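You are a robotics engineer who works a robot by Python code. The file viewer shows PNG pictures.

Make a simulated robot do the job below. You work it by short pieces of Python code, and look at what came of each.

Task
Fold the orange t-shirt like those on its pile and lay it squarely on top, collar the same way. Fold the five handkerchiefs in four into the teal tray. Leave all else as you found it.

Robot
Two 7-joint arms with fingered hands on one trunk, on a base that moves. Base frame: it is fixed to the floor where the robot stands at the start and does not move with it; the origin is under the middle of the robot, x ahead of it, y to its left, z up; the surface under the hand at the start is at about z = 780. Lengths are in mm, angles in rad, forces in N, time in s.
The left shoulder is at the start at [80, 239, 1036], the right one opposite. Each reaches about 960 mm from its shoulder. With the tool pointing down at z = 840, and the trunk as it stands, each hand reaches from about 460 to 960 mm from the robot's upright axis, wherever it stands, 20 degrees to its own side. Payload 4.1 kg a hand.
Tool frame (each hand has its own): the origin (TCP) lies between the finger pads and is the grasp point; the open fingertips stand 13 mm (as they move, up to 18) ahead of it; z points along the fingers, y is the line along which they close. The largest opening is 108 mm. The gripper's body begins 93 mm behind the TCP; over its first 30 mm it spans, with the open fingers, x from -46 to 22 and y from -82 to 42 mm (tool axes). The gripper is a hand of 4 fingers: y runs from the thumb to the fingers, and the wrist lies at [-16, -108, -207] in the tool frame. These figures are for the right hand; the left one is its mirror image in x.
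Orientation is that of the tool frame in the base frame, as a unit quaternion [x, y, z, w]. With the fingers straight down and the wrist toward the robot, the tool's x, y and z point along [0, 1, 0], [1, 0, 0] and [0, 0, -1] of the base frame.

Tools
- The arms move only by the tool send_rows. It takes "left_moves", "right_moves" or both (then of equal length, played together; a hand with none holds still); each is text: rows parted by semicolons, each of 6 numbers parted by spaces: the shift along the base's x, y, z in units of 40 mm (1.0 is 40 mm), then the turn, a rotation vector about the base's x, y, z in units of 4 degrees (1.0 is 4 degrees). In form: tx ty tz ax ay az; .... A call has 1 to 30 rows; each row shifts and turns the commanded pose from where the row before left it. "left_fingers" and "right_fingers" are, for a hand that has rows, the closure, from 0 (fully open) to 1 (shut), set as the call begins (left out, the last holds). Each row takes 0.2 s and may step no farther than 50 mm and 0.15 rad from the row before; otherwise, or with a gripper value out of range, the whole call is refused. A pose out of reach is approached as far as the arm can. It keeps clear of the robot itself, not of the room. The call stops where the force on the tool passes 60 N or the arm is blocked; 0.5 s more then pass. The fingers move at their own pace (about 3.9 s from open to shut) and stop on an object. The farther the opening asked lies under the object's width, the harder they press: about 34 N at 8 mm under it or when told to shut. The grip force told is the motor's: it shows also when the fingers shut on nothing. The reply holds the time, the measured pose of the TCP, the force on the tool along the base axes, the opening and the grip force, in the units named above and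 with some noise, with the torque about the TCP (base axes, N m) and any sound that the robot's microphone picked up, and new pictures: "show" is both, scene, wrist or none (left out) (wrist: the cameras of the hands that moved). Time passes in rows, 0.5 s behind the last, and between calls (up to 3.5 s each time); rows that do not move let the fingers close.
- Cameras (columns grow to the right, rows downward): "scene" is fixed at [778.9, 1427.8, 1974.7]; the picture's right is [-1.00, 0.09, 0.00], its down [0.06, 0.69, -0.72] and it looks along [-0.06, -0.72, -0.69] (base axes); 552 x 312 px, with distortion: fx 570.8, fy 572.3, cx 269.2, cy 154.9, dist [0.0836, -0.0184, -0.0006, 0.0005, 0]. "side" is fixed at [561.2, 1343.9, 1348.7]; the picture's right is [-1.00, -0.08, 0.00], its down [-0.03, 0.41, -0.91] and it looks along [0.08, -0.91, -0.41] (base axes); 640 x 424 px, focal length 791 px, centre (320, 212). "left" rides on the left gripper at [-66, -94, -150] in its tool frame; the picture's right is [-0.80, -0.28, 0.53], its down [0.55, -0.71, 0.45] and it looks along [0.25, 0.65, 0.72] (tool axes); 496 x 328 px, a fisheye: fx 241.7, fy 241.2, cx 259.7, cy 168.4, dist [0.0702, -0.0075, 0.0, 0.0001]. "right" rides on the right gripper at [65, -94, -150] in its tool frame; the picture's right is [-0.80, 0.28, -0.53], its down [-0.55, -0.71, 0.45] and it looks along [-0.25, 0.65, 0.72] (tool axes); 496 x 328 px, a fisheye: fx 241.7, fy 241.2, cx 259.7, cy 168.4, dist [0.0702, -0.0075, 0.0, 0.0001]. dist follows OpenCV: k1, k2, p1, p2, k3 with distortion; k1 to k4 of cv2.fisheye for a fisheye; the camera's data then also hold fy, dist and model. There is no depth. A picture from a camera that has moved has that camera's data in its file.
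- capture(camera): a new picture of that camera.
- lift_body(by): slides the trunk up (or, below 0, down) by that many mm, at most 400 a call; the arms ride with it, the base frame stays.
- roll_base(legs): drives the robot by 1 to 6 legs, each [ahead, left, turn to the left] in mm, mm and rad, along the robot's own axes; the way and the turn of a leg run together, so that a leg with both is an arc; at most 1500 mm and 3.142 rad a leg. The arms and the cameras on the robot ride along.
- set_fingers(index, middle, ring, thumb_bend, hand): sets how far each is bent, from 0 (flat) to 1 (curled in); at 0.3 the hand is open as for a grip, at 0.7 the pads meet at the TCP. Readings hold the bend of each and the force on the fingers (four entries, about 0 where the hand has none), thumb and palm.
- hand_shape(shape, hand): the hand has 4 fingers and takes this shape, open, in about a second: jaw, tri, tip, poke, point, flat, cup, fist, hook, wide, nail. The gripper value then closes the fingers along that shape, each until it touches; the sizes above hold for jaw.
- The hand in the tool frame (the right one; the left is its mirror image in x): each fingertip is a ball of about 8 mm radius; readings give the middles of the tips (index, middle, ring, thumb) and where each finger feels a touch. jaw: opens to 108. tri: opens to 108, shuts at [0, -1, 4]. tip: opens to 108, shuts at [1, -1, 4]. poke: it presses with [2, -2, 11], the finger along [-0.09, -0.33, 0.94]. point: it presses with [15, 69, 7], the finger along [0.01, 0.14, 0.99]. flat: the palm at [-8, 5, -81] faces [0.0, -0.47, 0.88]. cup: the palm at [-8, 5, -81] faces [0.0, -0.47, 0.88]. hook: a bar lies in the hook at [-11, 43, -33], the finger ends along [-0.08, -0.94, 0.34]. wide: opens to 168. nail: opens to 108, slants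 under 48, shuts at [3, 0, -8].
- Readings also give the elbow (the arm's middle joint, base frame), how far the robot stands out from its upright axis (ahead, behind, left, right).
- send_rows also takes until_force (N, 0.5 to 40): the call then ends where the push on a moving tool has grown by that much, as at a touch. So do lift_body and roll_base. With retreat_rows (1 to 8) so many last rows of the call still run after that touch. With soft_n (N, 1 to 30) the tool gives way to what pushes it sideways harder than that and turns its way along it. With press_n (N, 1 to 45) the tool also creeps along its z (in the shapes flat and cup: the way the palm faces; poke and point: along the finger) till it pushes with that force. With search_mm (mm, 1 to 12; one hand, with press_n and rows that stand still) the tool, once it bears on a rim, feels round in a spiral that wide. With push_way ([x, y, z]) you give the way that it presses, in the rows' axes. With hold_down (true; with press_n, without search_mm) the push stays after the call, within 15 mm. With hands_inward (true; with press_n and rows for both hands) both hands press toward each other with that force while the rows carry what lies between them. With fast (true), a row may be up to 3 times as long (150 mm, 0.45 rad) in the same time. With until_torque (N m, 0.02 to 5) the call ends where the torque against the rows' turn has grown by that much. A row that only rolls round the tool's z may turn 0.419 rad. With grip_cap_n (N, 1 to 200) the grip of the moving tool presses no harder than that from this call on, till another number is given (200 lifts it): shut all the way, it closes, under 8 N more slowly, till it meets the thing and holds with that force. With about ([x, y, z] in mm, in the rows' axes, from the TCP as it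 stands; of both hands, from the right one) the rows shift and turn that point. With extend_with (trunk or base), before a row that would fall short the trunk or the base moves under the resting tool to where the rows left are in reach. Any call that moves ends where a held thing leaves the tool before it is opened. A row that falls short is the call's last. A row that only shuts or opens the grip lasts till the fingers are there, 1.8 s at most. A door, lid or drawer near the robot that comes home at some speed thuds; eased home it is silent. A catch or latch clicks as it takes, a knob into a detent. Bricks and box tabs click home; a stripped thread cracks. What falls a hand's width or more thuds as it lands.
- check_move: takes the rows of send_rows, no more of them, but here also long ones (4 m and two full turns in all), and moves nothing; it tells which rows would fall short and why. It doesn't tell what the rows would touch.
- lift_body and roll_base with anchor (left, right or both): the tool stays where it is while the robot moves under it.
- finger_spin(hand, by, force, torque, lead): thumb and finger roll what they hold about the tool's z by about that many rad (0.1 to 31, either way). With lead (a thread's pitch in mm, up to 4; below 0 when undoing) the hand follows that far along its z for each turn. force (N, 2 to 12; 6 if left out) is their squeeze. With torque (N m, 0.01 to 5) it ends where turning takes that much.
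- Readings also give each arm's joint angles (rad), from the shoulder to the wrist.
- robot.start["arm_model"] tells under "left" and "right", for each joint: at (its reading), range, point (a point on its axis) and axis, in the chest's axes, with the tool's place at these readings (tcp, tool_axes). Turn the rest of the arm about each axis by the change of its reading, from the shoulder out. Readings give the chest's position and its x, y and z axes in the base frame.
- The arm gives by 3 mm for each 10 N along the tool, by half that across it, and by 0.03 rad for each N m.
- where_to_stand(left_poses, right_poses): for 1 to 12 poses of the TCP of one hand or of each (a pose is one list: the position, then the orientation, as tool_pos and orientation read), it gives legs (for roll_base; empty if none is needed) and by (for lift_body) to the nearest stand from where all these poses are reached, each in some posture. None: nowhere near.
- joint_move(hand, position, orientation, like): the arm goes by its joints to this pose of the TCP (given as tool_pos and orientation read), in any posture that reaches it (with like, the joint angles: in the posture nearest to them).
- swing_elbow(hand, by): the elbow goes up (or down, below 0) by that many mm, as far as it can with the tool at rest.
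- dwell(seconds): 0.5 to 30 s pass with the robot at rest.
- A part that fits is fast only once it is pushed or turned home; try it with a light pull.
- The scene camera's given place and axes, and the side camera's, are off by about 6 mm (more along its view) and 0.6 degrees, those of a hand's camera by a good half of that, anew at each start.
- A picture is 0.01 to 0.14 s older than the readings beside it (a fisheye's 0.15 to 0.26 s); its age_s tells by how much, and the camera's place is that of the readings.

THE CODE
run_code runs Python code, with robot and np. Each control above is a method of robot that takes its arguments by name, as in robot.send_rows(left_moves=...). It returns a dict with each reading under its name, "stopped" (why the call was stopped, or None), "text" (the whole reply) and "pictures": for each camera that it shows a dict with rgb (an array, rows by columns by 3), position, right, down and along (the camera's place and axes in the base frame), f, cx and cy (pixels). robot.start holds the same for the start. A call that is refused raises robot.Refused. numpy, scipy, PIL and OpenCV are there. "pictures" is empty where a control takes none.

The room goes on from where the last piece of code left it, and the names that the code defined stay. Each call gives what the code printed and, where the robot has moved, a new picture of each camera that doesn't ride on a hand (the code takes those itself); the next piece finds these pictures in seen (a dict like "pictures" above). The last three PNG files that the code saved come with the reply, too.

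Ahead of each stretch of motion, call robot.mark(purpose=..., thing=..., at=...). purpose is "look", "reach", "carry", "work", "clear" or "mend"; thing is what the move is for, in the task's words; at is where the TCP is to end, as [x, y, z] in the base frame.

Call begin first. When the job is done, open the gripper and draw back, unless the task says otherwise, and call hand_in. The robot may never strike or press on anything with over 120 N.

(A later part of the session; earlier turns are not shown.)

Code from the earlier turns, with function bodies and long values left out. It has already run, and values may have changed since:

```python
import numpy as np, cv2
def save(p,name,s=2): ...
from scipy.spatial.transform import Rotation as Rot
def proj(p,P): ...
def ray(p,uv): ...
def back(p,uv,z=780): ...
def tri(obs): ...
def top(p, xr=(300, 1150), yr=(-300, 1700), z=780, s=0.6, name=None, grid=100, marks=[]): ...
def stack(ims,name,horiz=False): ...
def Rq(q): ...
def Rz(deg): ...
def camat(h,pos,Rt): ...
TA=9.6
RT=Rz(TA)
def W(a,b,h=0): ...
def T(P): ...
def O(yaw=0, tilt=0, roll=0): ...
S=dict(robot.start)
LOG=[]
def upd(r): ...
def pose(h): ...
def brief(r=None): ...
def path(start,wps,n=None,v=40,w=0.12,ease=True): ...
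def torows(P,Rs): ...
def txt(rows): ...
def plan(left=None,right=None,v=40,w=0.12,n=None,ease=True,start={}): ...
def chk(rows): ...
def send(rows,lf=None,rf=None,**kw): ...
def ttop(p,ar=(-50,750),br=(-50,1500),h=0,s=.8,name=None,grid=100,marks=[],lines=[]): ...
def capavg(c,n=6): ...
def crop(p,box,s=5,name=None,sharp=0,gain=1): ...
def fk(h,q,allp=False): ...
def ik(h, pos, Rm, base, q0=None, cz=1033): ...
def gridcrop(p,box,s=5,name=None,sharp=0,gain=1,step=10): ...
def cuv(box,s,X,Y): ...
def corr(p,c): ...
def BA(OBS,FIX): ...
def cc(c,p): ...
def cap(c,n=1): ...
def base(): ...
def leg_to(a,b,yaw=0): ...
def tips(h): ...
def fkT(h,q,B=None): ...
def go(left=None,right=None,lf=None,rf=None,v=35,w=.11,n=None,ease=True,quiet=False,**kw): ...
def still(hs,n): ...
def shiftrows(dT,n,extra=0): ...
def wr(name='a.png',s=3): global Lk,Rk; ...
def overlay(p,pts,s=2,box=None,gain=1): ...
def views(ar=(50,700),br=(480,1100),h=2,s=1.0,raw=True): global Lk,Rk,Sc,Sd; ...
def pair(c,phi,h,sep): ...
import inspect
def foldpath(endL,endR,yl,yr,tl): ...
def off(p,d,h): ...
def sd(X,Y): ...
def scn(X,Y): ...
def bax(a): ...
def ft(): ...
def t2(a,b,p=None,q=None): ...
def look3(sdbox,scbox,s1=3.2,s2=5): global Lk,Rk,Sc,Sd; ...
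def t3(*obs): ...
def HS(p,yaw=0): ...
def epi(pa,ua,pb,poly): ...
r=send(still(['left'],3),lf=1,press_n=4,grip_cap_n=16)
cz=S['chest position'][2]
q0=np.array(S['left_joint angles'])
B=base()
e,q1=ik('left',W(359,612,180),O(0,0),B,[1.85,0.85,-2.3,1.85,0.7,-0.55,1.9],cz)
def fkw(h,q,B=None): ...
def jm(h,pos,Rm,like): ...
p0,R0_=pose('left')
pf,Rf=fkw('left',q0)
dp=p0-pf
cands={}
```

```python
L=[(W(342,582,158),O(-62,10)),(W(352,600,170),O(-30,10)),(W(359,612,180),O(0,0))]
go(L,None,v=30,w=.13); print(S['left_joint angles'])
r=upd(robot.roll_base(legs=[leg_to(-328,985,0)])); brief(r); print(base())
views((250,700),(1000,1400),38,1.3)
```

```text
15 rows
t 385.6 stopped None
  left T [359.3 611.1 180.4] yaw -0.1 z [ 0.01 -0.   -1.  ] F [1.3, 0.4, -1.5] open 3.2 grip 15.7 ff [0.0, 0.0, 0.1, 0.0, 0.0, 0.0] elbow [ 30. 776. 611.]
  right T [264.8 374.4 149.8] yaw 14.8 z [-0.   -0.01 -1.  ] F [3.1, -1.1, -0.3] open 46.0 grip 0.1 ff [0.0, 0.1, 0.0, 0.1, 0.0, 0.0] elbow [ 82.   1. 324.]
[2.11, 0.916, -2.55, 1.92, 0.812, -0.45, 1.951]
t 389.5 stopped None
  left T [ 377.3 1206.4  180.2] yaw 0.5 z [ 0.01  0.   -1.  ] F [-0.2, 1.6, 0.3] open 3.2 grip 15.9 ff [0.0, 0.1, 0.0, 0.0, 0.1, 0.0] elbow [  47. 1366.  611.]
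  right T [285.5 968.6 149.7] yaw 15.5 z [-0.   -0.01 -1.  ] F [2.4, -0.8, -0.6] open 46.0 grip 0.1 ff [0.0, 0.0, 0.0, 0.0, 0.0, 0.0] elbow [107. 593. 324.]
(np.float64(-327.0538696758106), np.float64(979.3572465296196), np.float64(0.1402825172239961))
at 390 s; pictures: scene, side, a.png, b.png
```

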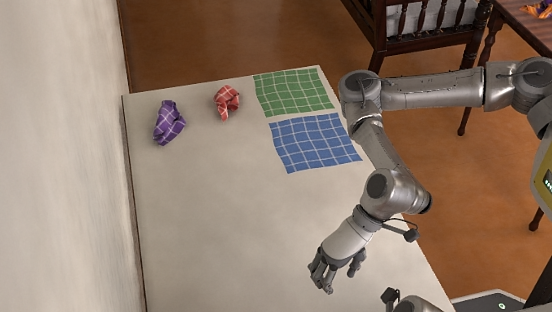

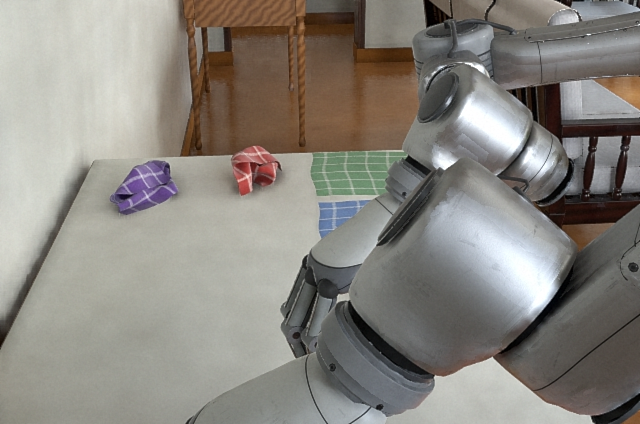

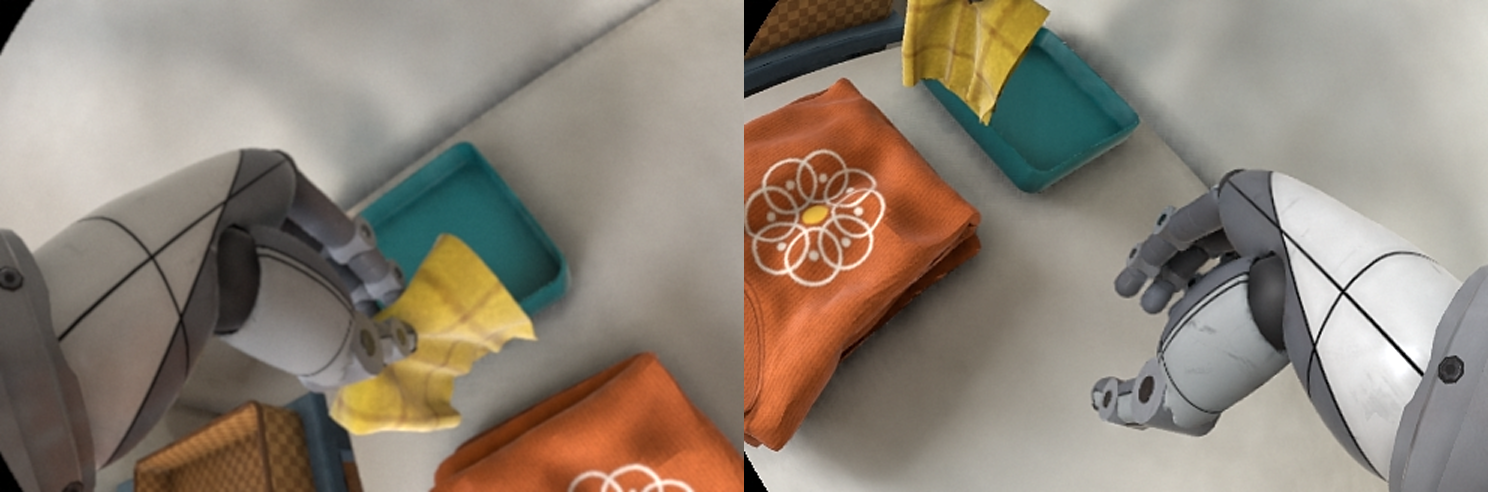

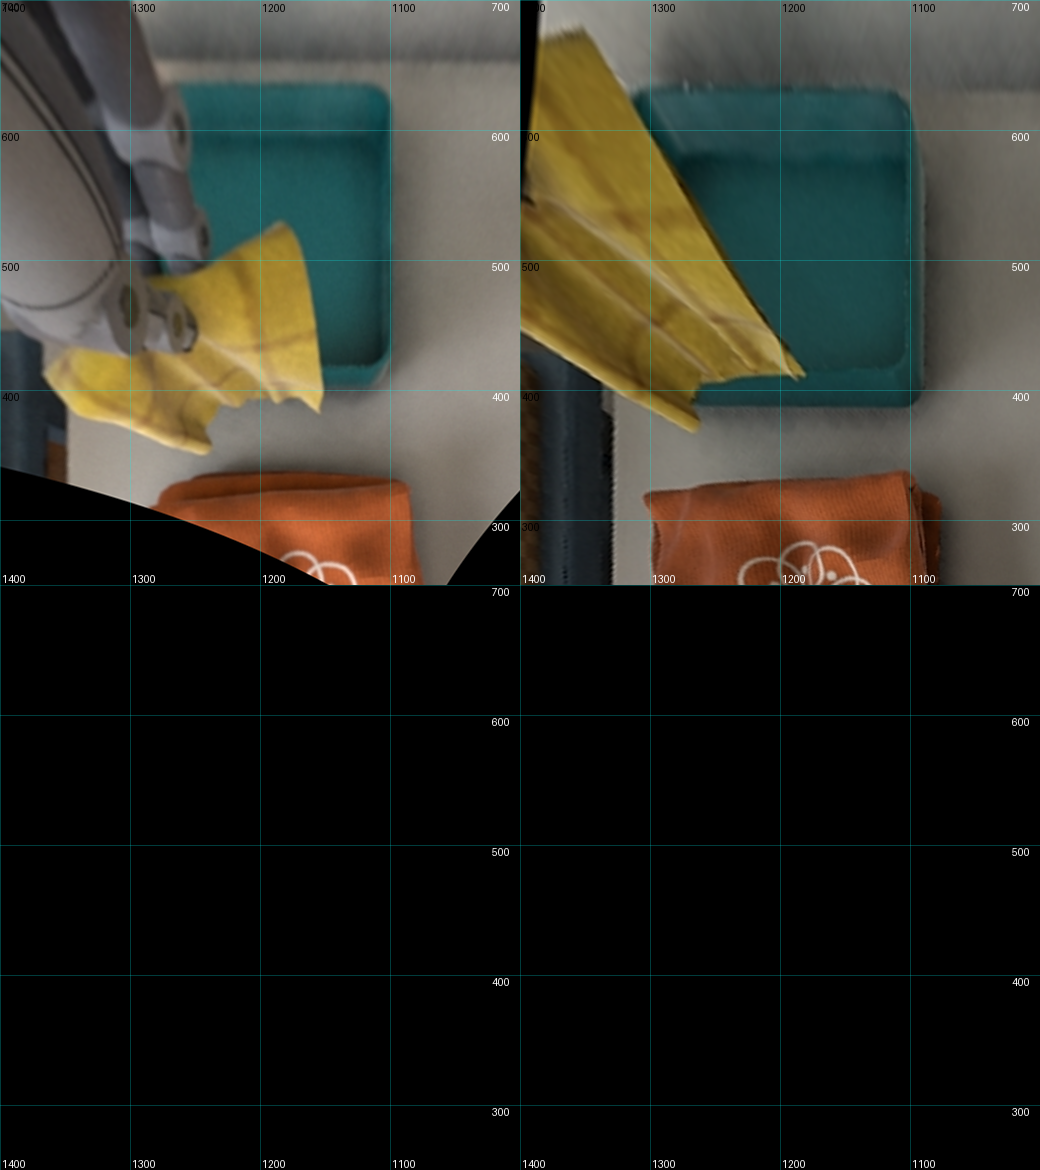

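```python
L=[(W(395,1208,128),O(-4,0)),(W(452,1208,110),O(-6,0)),(W(507,1208,72),O(-6,0)),(W(553,1208,25),O(-6,-3))]
R=[(W(420,1000,140),O(25,0))]
go(L,R,v=20)
views((350,700),(1050,1370),10,1.6)
```

```text
15 rows
t 397.4 stopped None
  left T [ 553.2 1208.5   23.9] yaw -6.2 z [-0.05  0.   -1.  ] F [0.2, 1.3, -0.7] open 3.2 grip 16.0 ff [0.0, 0.0, 0.0, 0.0, 0.1, 0.0] elbow [ 136. 1284.  368.]
  right T [ 420.  1001.   139.3] yaw 24.9 z [-0. -0. -1.] F [3.1, -1.4, -1.0] open 46.0 grip 0.1 ff [0.1, 0.1, 0.0, 0.1, 0.0, 0.0] elbow [131. 657. 333.]
at 397 s; pictures: scene, side, a.png, b.png
```

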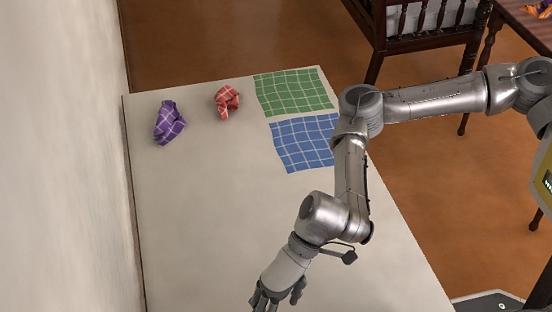

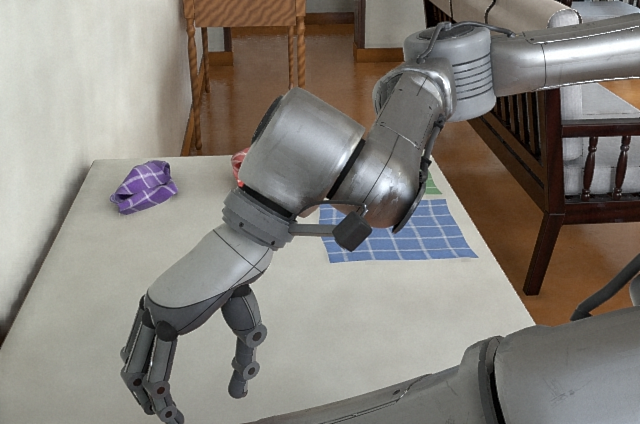

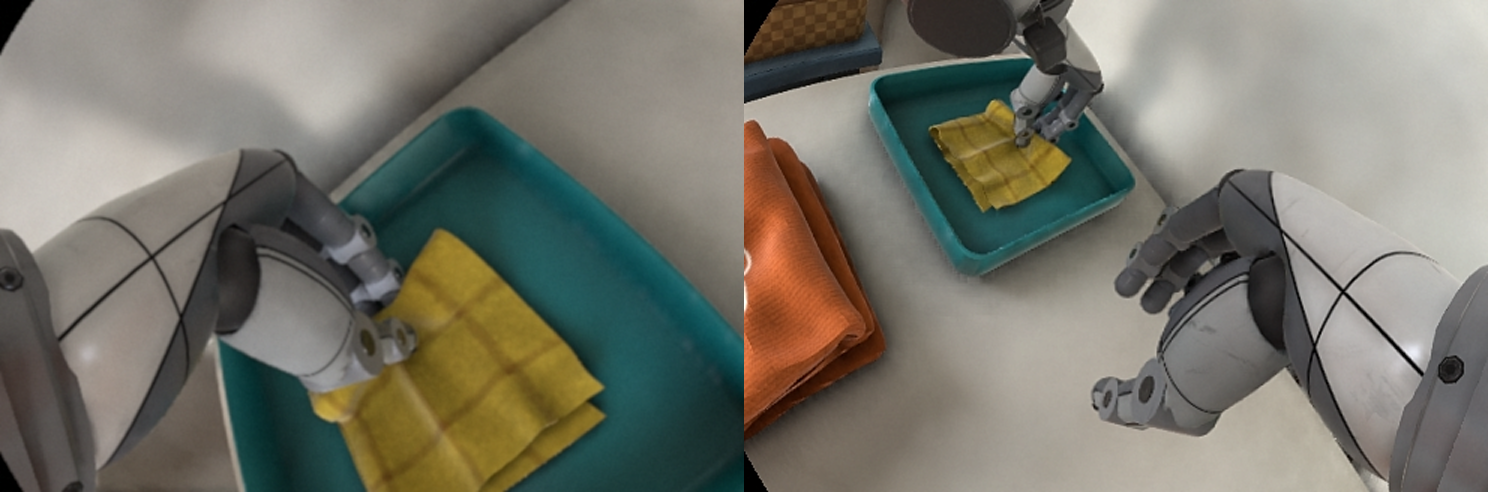

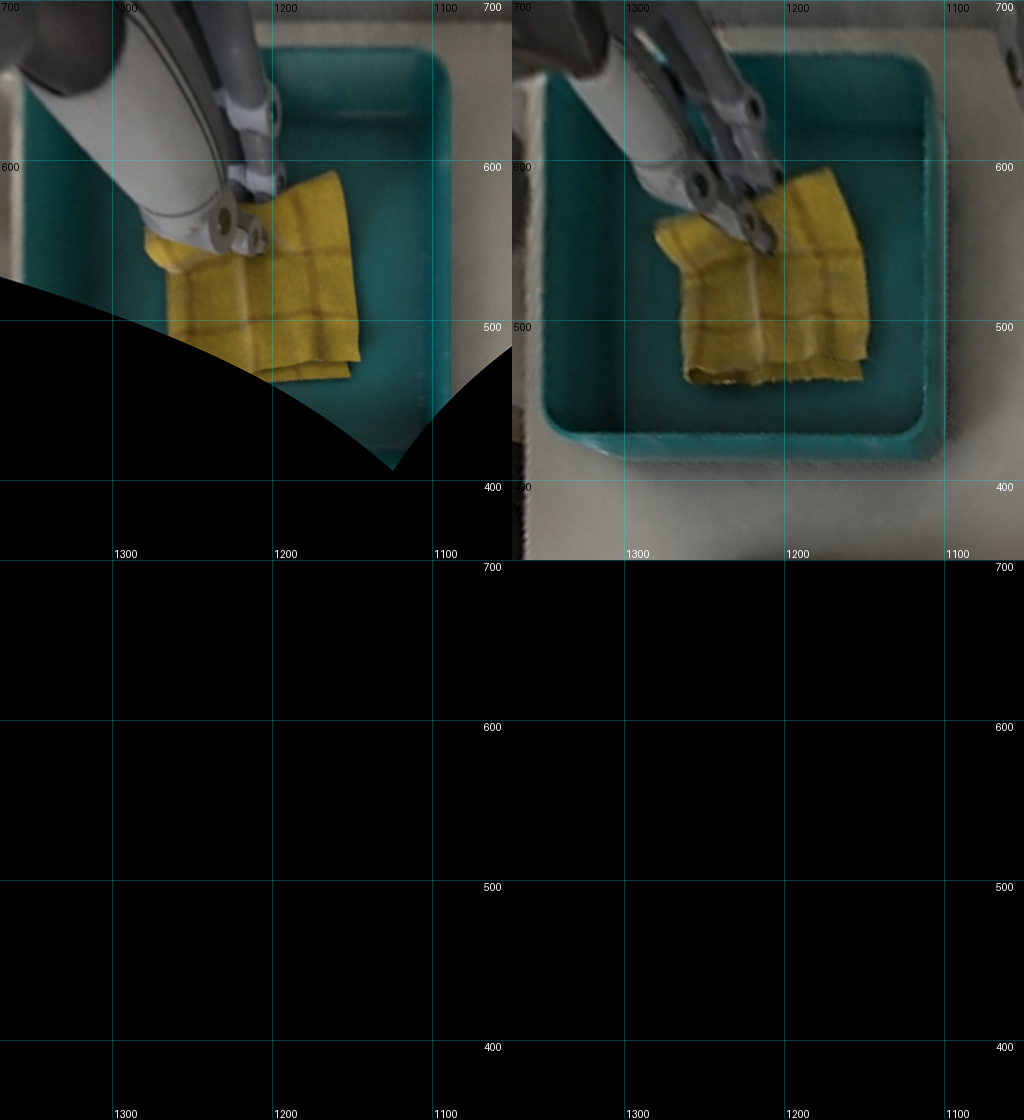

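```python
robot.mark(purpose="clear",thing="yellow handkerchief",at=list(W(420,1215,150)))
rows=plan([(W(567,1207,27),O(-6,0))],None,n=5,ease=False); rows={'left':np.r_[np.zeros((1,6)),rows['left']]}
print(chk(rows)[:40]); r=send(rows,lf=.72); brief(r)
go([(W(570,1208,70),O(-6,3)),(W(520,1212,130),O(-8,0)),(W(430,1215,160),O(-10,0))],None,v=30)
views((350,700),(1050,1370),10,1.6)
```

```text
every row is in reach
left fingertips at
t 400.4 stopped None
  left T [ 566.4 1207.6   27.5] yaw -5.8 z [-0.01  0.   -1.  ] F [0.1, 0.5, -0.9] open 31.5 grip 0.0 ff [0.1, 0.0, 0.1, 0.1, 0.1, 0.1] elbow [ 137. 1277.  362.]
  right T [ 419.9 1001.1  139.4] yaw 24.9 z [-0. -0. -1.] F [2.9, -1.2, -0.9] open 46.0 grip 0.0 ff [0.1, 0.0, 0.0, 0.1, 0.0, 0.1] elbow [131. 657. 333.]
9 rows
t 402.8 stopped None
  left T [ 428.4 1214.   161. ] yaw -10.0 z [-0.   -0.01 -1.  ] F [1.7, 1.1, -1.0] open 31.5 grip 0.0 ff [0.0, 0.0, 0.0, 0.0, 0.1, 0.1] elbow [  62. 1417.  526.]
  right T [ 420.3 1001.3  139. ] yaw 24.9 z [-0. -0. -1.] F [2.3, -0.8, -1.9] open 46.0 grip 0.1 ff [0.0, 0.0, 0.1, 0.0, 0.0, 0.0] elbow [131. 657. 334.]
at 403 s; pictures: scene, side, a.png, b.png
```

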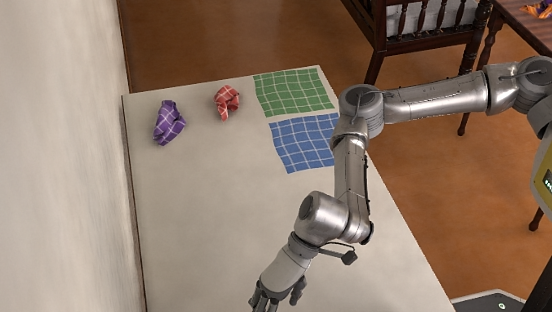

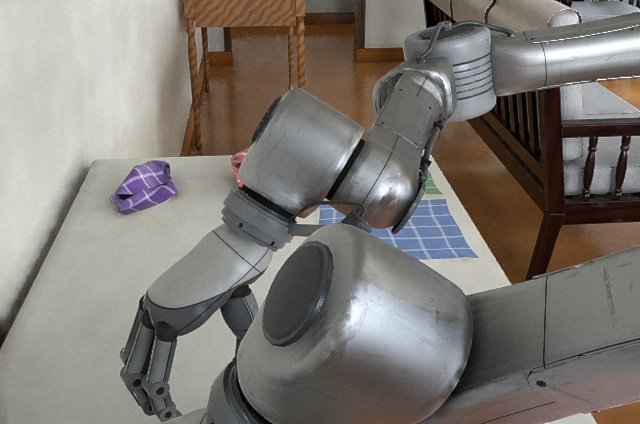

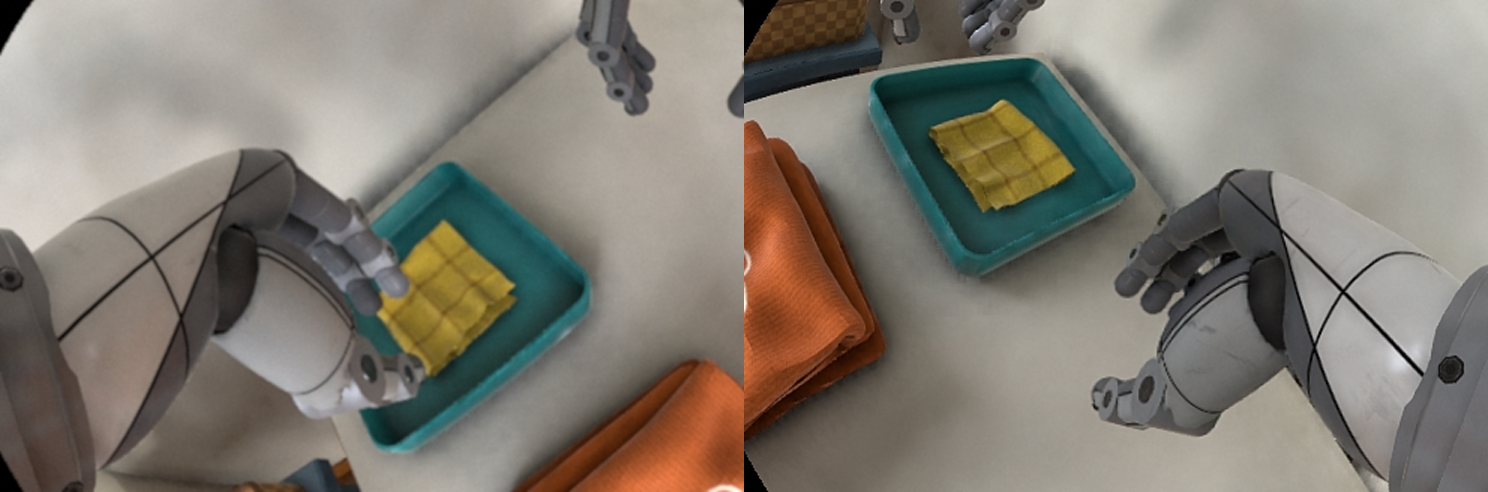

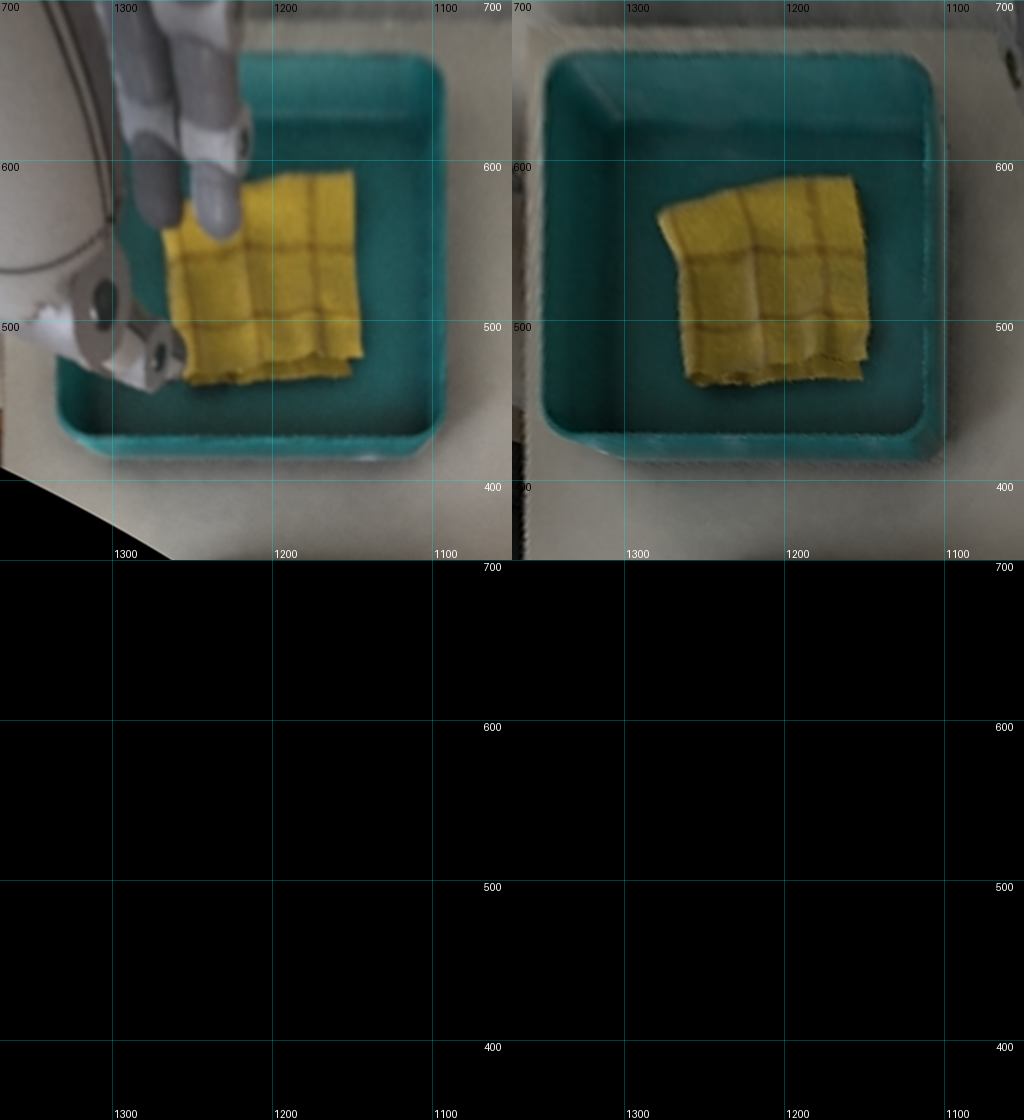

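```python
robot.mark(purpose="reach",thing="blue handkerchief",at=list(W(146,479,13)))
r=upd(robot.roll_base(legs=[leg_to(-420,388,0)])); brief(r); print(base())
RL=O(-8,-.3);RR=O(6,-.3)
go([(W(220,530,120),RL),(W(146,480,70),RL)],[(W(220,335,110),O(12,0)),(W(146,296,70),RR)],lf=.58,rf=.58,v=35)
views((0,330),(230,560),1,1.6)
```

```text
t 406.1 stopped None
  left T [337.4 623.1 162.2] yaw -9.8 z [-0. -0. -1.] F [1.1, -0.3, -2.3] open 31.5 grip 0.1 ff [0.1, 0.1, 0.1, 0.0, 0.0, 0.1] elbow [-28. 827. 526.]
  right T [330.7 410.2 140. ] yaw 25.1 z [ 0.  0. -1.] F [1.3, -0.5, -0.9] open 46.0 grip 0.2 ff [0.1, 0.0, 0.0, 0.0, 0.0, 0.0] elbow [ 44.  67. 334.]
(np.float64(-417.2261885183915), np.float64(384.4643125368279), np.float64(0.3694656352763239))
9 rows
t 408.9 stopped None
  left T [149.5 482.1  68.4] yaw -8.0 z [-0.01 -0.   -1.  ] F [-0.8, 1.1, 0.2] open 45.0 grip 0.0 ff [0.0, 0.1, 0.0, 0.0, 0.0, 0.0] elbow [  4. 809. 445.]
  right T [146.7 297.8  69.6] yaw 6.2 z [-0.01 -0.   -1.  ] F [1.4, 0.0, -1.3] open 46.0 grip 0.1 ff [0.1, 0.0, 0.0, 0.0, 0.0, 0.0] elbow [-36. -62. 264.]
at 409 s; pictures: scene, side, a.png, b.png
```

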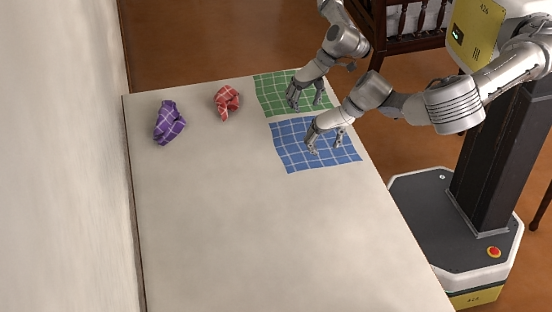

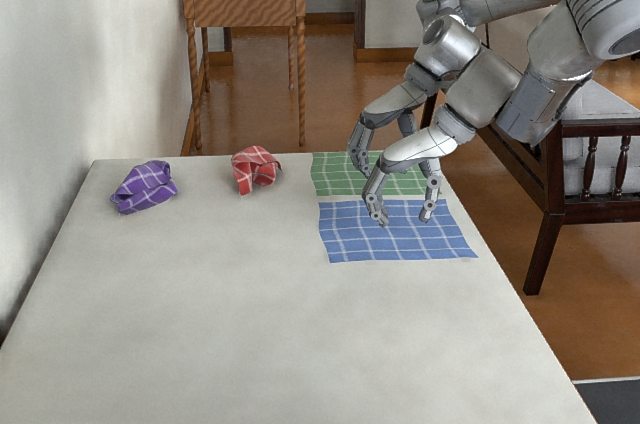

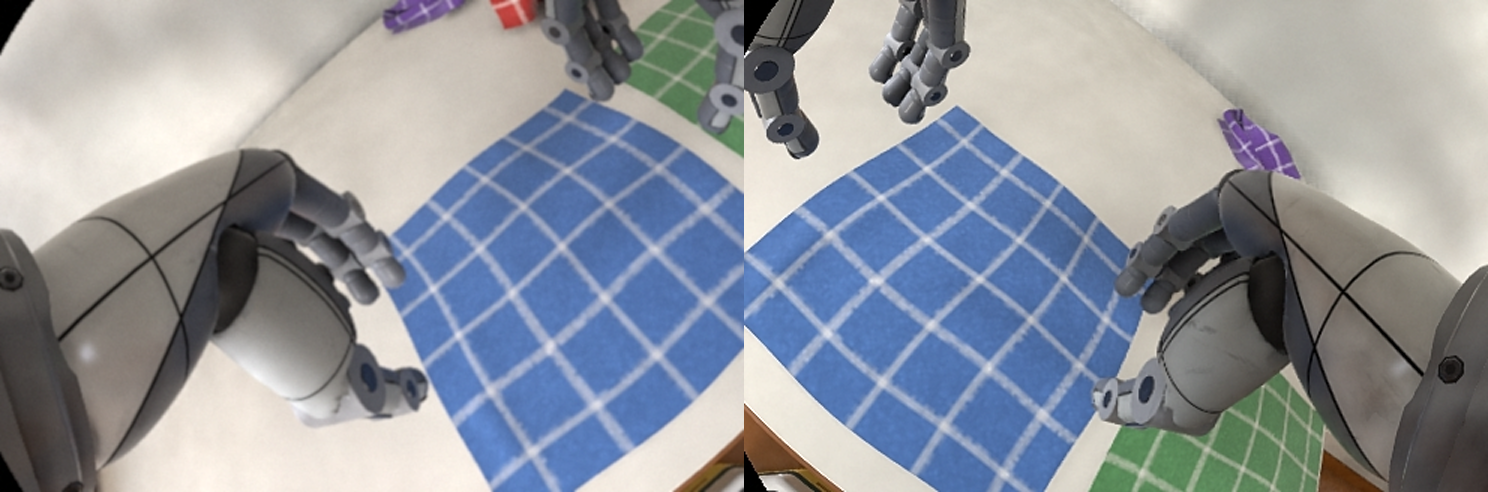

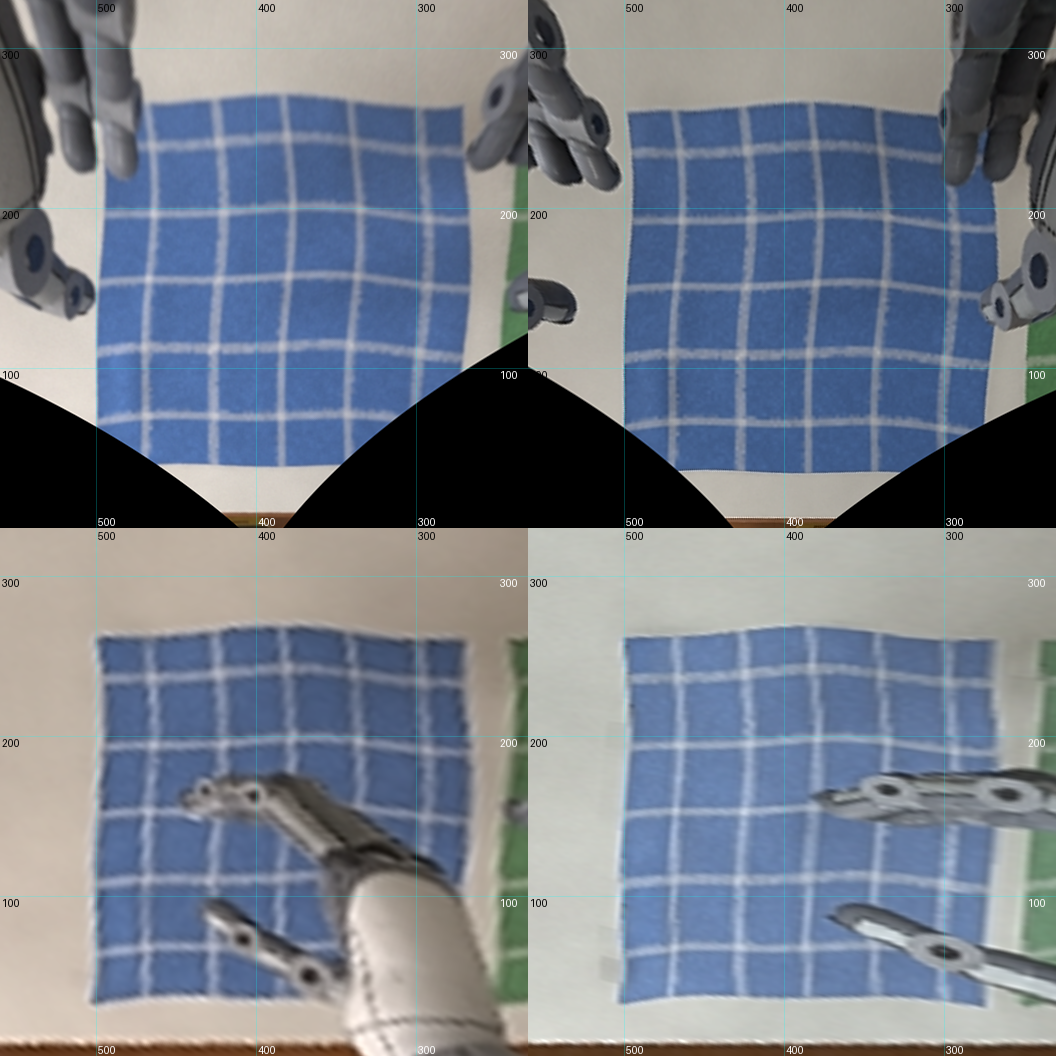

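```python
def pinch(hs,c1=.78,pn=8,look=True):
    r=send(still(hs,3),press_n=pn)
    kw={('lf' if h=='left' else 'rf'):c1 for h in hs}
    r=send(still(hs,4),press_n=pn,**kw); brief(r); ft()
    if look: wr('a.png')
def shut(hs,cap=16,pn=4):
    kw={('lf' if h=='left' else 'rf'):1 for h in hs}
    r=send(still(hs,3),press_n=pn,grip_cap_n=cap,**kw); brief(r); ft()
go([(W(149,474,35),RL),(W(149,474,14.5),RL)],[(W(149,293,35),RR),(W(149,293,13.5),RR)],v=22)
robot.mark(purpose="work",thing="blue handkerchief",at=list(W(300,474,20)))
pinch(['left','right'])
```

```text
3 rows
t 409.9 stopped None
  left T [148.6 474.1  14.1] yaw -8.1 z [-0.01  0.01 -1.  ] F [-0.4, 0.5, 1.3] open 45.0 grip 0.0 ff [0.0, 0.0, 0.1, 0.1, 0.1, 0.0] elbow [ 15. 793. 403.]
  right T [149.2 293.   13.4] yaw 5.7 z [-0.01  0.   -1.  ] F [3.5, -0.1, -1.4] open 46.0 grip 0.1 ff [0.1, 0.0, 0.1, 0.0, 0.0, 0.1] elbow [-51. -62. 234.]
t 413.1 stopped None
  left T [148.3 472.9  10.6] yaw -8.1 z [ 0.  0. -1.] F [1.7, -0.2, 8.3] open 15.0 grip 0.9 ff [0.0, 0.1, 0.0, 0.0, 0.0, 0.0] elbow [ 15. 793. 397.]
  right T [149.4 293.5   8.8] yaw 5.7 z [ 0.    0.01 -1.  ] F [3.1, -1.5, 10.1] open 12.5 grip 1.6 ff [0.0, 0.0, 0.0, 0.1, 0.7, 0.0] elbow [-53. -61. 229.]
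['left_fingertips: [[-8.1, 13.6, 3.1], [9.8, 11.9, 2.8], [27.3, 9.1, -0.1], [-0.5, -10.7, 2.1]]', 'right_fingertips: [[8.6, 8.0, 3.0], [-10.2, 10.1, 4.0], [-27.3, 8.5, -0.5], [0.5, -10.8, 0.5]]', 'right_touch: [-, -, -, [5.1, -13.2, 12.7]]']
at 413 s; pictures: scene, side, a.png
```

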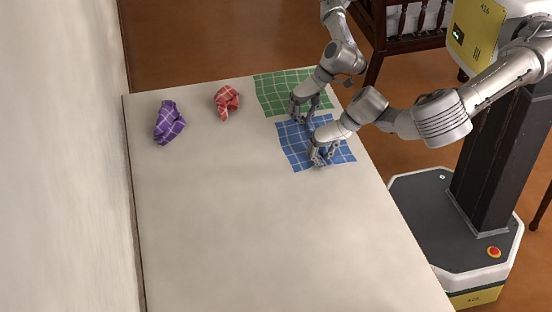

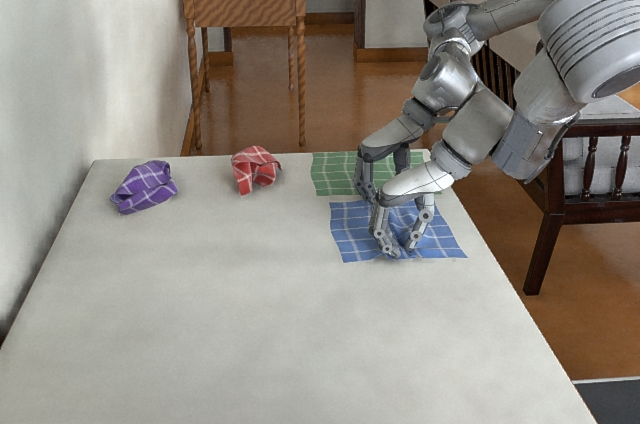

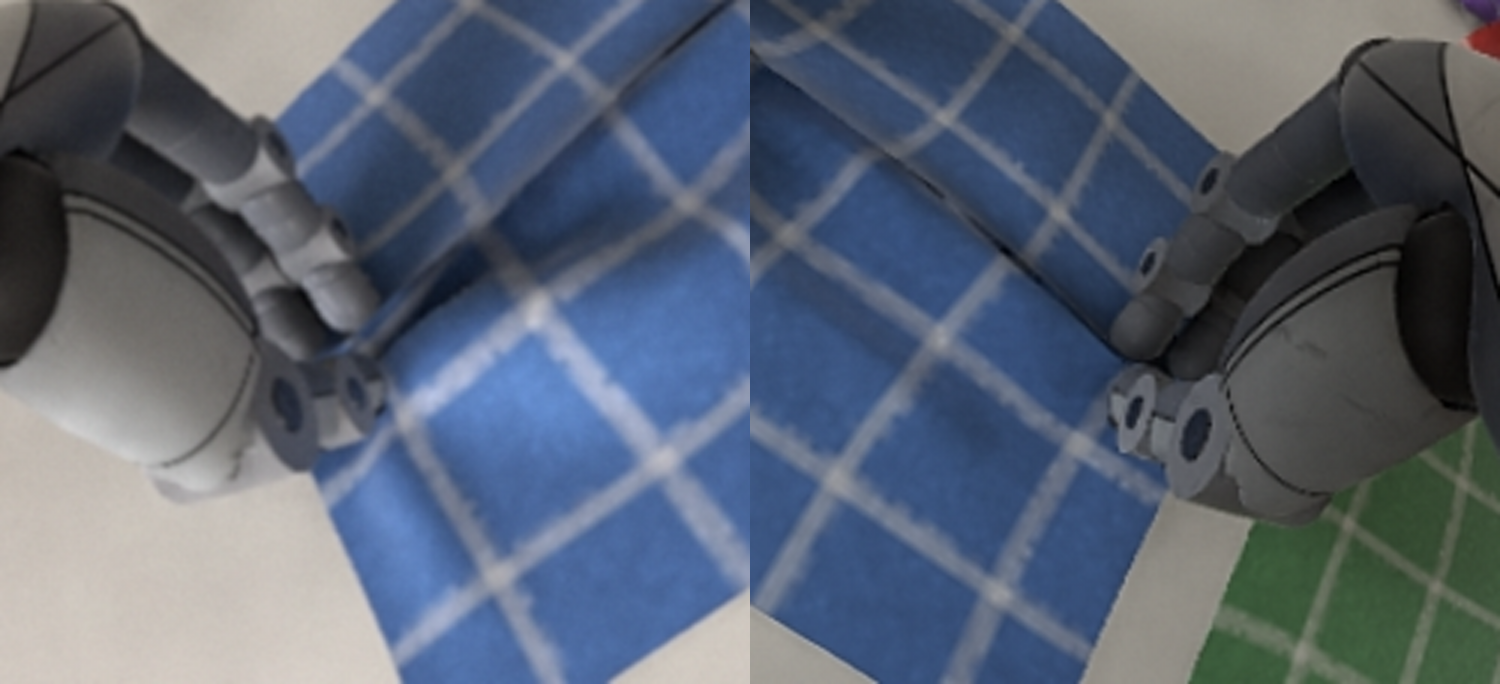

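```python
Sd=cap('side',3); crop(Sd,(320,180,480,275),7,'b.png')
shut(['left','right'])
go([(W(149,475,60),RL)],[(W(149,292,59),RR)],v=18); ft()
look3((300,140,500,290),(250,90,380,190),4,6)
```

```text
t 414.4 stopped None
  left T [148.4 473.   10.6] yaw -8.1 z [-0.    0.01 -1.  ] F [0.9, -0.1, 5.3] open 7.0 grip 15.9 ff [0.0, 0.0, 0.0, 0.0, 0.0, 0.0] elbow [ 15. 793. 397.]
  right T [148.9 293.2   9.7] yaw 5.7 z [ 0.    0.01 -1.  ] F [2.5, -2.4, 3.9] open 3.0 grip 15.3 ff [0.1, 0.0, 0.0, 0.0, 0.0, 0.0] elbow [-53. -62. 230.]
['left_fingertips: [[-8.1, 8.9, 3.0], [10.2, 5.1, 2.4], [27.1, 6.1, 1.0], [-2.4, -2.5, -0.3]]', 'right_fingertips: [[8.5, 6.2, 2.7], [-9.6, 6.1, 2.4], [-26.7, 3.6, 0.1], [2.7, -5.9, 0.9]]']
4 rows
t 415.4 stopped stopped in row 4 (left hand): the held thing left the tool; the commanded pose is now the measured one
  left T [149.  475.6  49.5] yaw -8.1 z [-0.01 -0.   -1.  ] F [0.1, 1.7, -2.2] open 0.2 grip 0.0 ff [0.1, 0.1, 0.0, 0.1, 0.0, 0.1] elbow [ 10. 801. 430.]
  right T [148.4 292.8  47.3] yaw 6.2 z [-0.01 -0.   -1.  ] F [1.9, -0.1, -1.3] open 0.0 grip 15.8 ff [0.0, 0.0, 0.0, 0.0, 0.1, 0.0] elbow [-44. -65. 250.]
t: 415.4
left_tool_pos: [524.6, 238.8, 831.5]
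left_orientation: [0.698, 0.716, -0.004, -0.001]
left_wrist_force: [0.1, 1.7, -2.2]
left_wrist_torque: [-0.48, -0.17, -0.23]
left_opening: 0.2
left_grasp_force: 0.0
left_shape: jaw
left_bend: [0.68, 0.71, 0.71, 0.72]
left_finger forces: [0.1, 0.1, 0.0, 0.1, 0.0, 0.1]
left_fingertips: [[-8.7, 9.8, 3.6], [10.6, 5.0, 4.0], [26.9, 2.3, 1.2], [-2.4, -4.0, 1
['left_fingertips: [[-8.7, 9.8, 3.6], [10.6, 5.0, 4.0], [26.9, 2.3, 1.2], [-2.4, -4.0, 1.2]]', 'right_fingertips: [[10.6, 4.7, 3.7], [-10.1, 5.1, 3.2], [-26.9, 0.5, 1.2], [0.9, -6.0, 1.7]]']
at 415 s; pictures: scene, side, b.png, a.png, c.png
```

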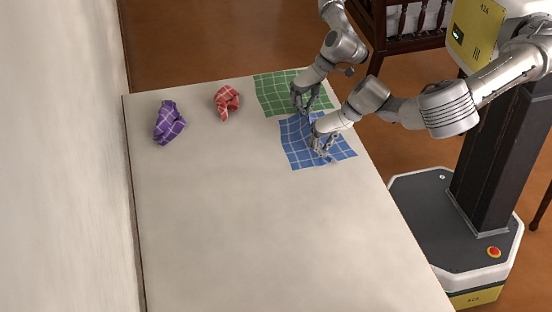

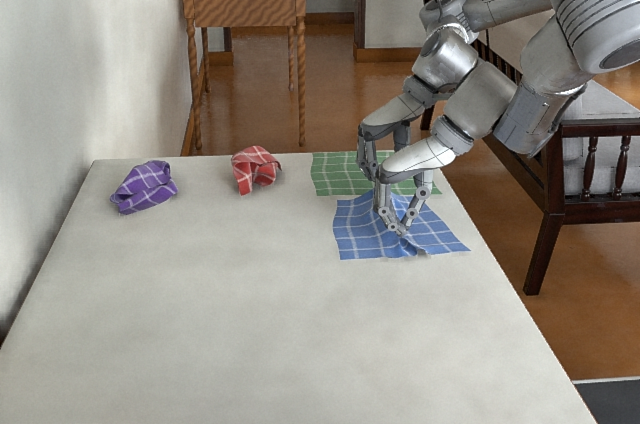

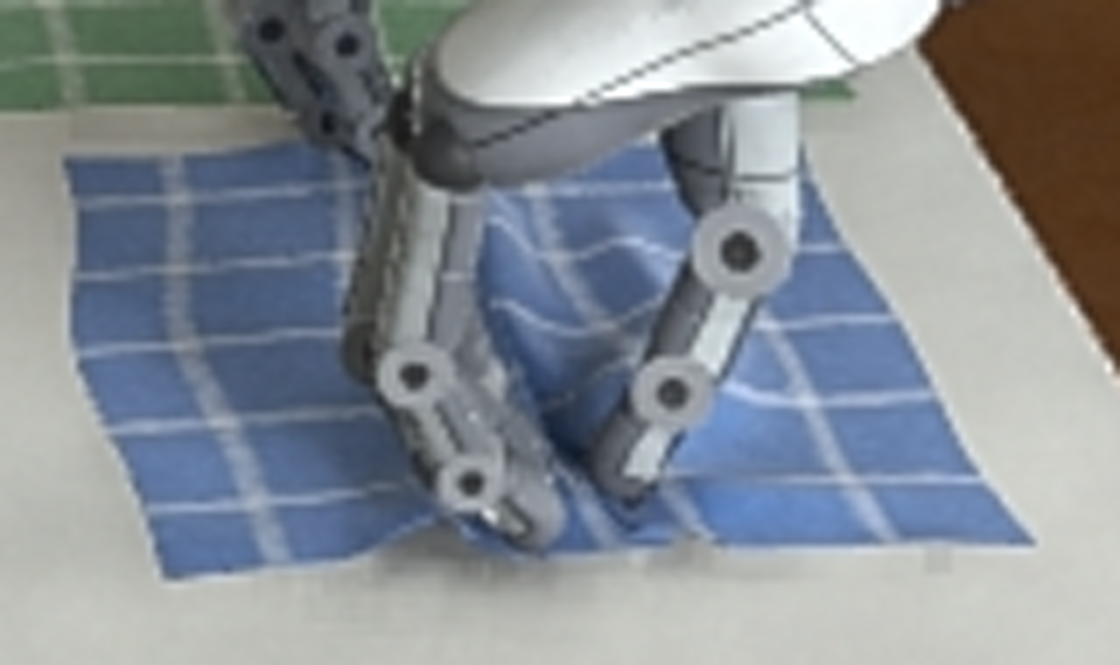

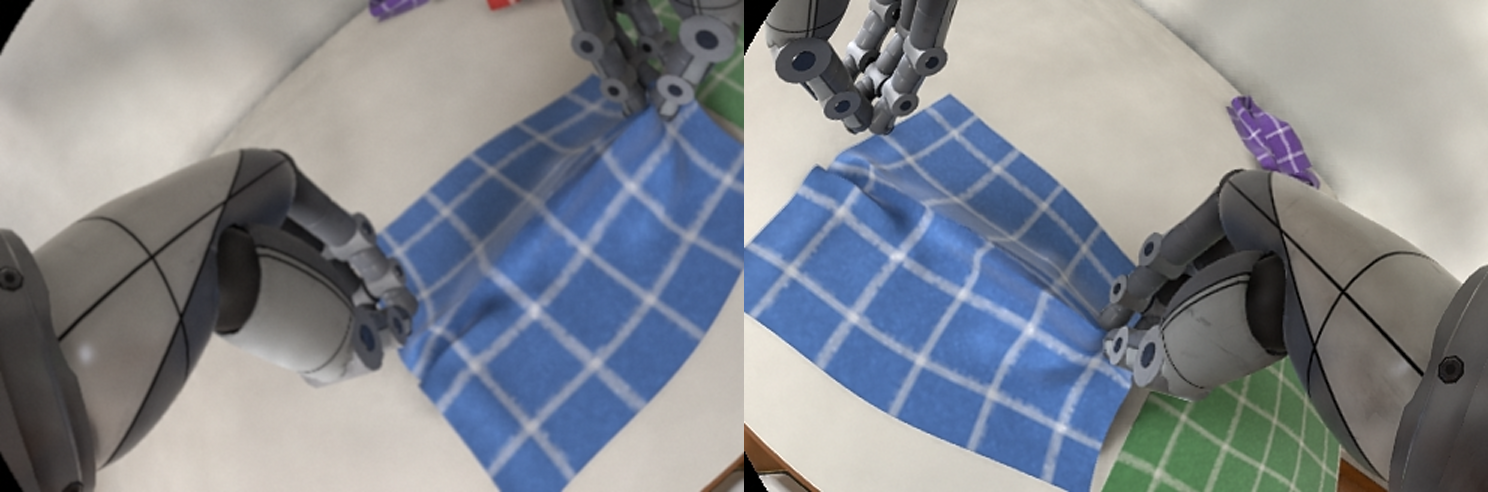

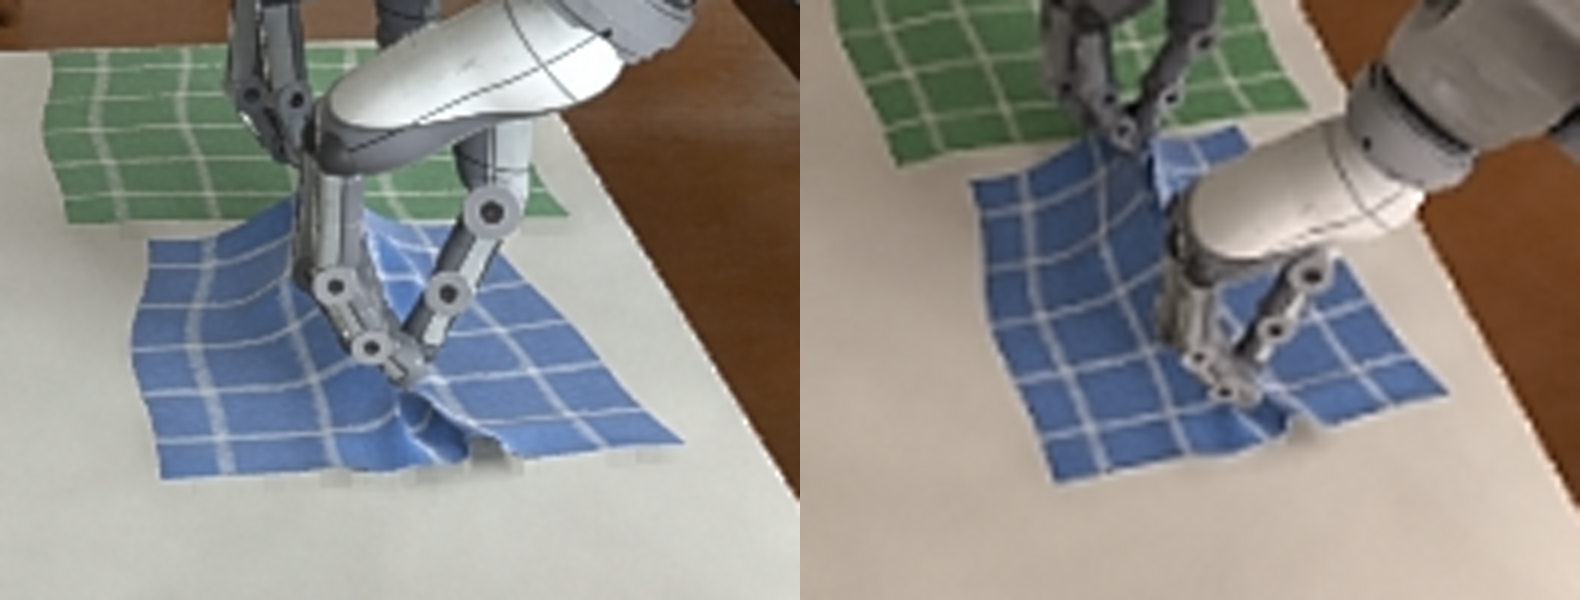

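```python
views((0,330),(230,560),2,1.6,raw=False)
```

```text
at 415 s; pictures: b.png
```

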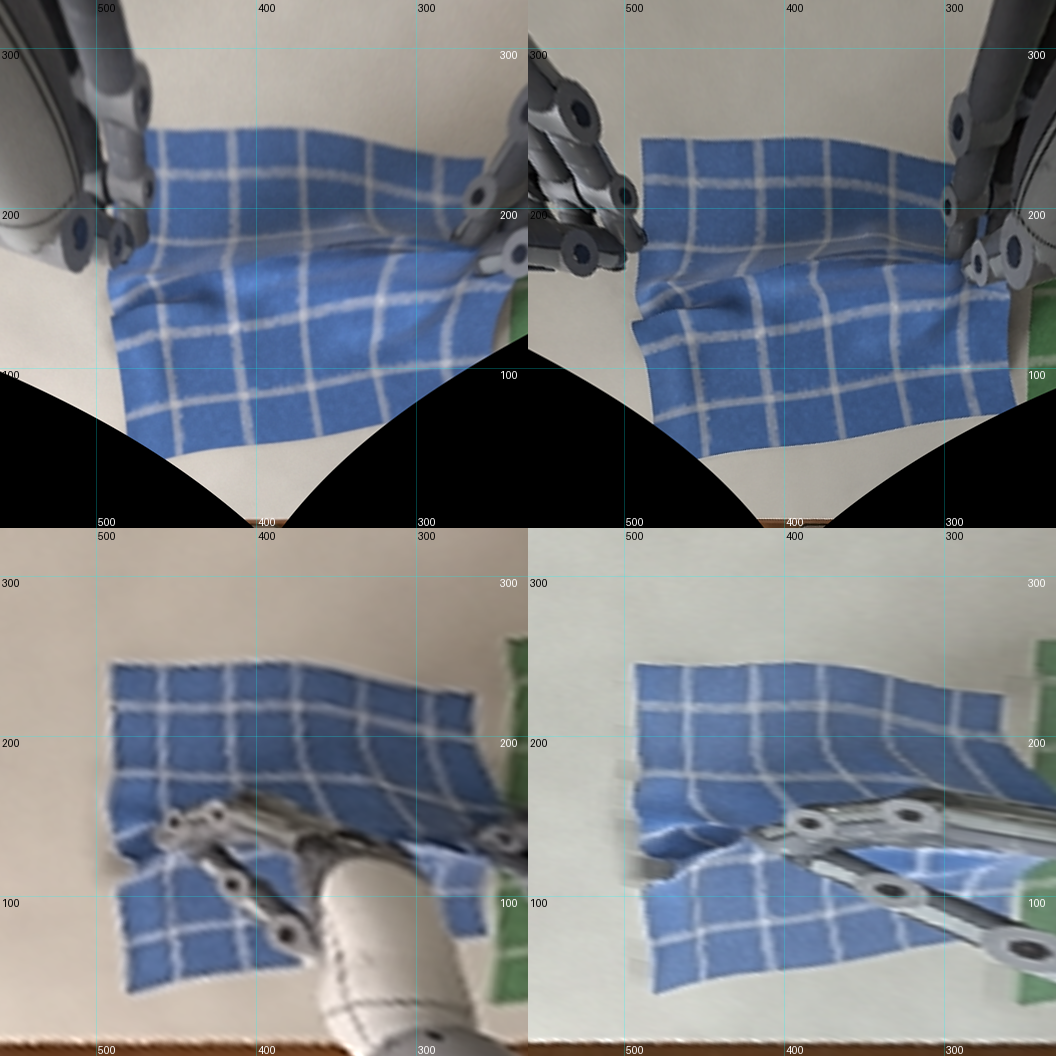

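```python
robot.mark(purpose="mend",thing="blue handkerchief",at=list(W(142,460,12)))
RL=O(-2,-.3)
rows=plan(left=[(W(142,461,48),RL)],n=8); r2=plan(left=[(W(142,461,14),RL)],n=4,start={'left':(W(142,461,48),RL)})
rows={h:np.r_[rows[h],r2[h]] for h in rows}; print(chk(rows)[:40])
r=send(rows,lf=.48); brief(r)
r=send(still(['left'],3),press_n=8); brief(r); ft()
wr('b.png')
r=send(still(['left'],8),lf=1,press_n=7,grip_cap_n=6); brief(r); ft()
wr('a.png'); Sd=cap('side',3); crop(Sd,(320,180,480,275),7,'c.png')
```

```text
every row is in reach
left fingertips at
t 419.1 stopped None
  left T [142.2 461.6  13.4] yaw -2.1 z [-0.01 -0.   -1.  ] F [0.1, 1.2, 0.8] open 55.8 grip 0.0 ff [0.1, 0.0, 0.2, 0.1, 0.0, 0.0] elbow [ 23. 776. 395.]
  right T [148.3 292.5  47.1] yaw 6.1 z [-0.01 -0.01 -1.  ] F [1.8, 0.0, -1.0] open 0.0 grip 16.1 ff [0.0, 0.0, 0.0, 0.1, 0.0, 0.1] elbow [-44. -64. 250.]
t 420.2 stopped None
  left T [143.1 461.3  11.3] yaw -2.1 z [ 0. -0. -1.] F [-0.4, 1.8, 7.7] open 55.2 grip 0.0 ff [0.0, 0.0, 0.1, 0.0, 0.1, 0.0] elbow [ 23. 776. 392.]
  right T [148.  292.4  47.1] yaw 6.1 z [-0.01 -0.01 -1.  ] F [1.9, 0.0, -0.8] open 0.0 grip 15.9 ff [0.0, 0.1, 0.0, 0.1, 0.1, 0.1] elbow [-44. -64. 250.]
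['left_fingertips: [[-7.9, 34.9, 4.6], [9.6, 35.0, 3.7], [27.9, 35.7, 0.2], [3.5, -35.8, 3.2]]', 'right_fingertips: [[10.6, 4.7, 3.7], [-10.1, 5.1, 3.2], [-26.9, 0.5, 1.2], [0.9, -6.0, 1.7]]']
t 425.1 stopped None
  left T [142.2 461.2  12.7] yaw -2.1 z [-0.01 -0.   -1.  ] F [-1.0, 1.9, 7.2] open 0.0 grip 5.7 ff [0.1, 0.1, 0.1, 0.1, 4.7, 0.0] elbow [ 23. 776. 394.]
  right T [148.1 292.5  47.3] yaw 6.1 z [-0.01 -0.   -1.  ] F [1.8, 0.2, -1.0] open 0.0 grip 16.4 ff [0.1, 0.0, 0.0, 0.0, 0.0, 0.1] elbow [-44. -64. 250.]
['left_fingertips: [[-10.0, 3.4, 5.8], [9.5, 4.0, 6.2], [27.8, -0.5, -0.5], [0.0, -11.0, 4.4]]', 'left_touch: [-, -, -, [-4.2, -16.6, 13.3]]', 'right_fingertips: [[10.6, 4.7, 3.7], [-10.1, 5.1, 3.2], [-26.9, 0.5, 1.2], [0.9, -6.0, 1.7]]']
at 425 s; pictures: scene, side, b.png, a.png, c.png
```

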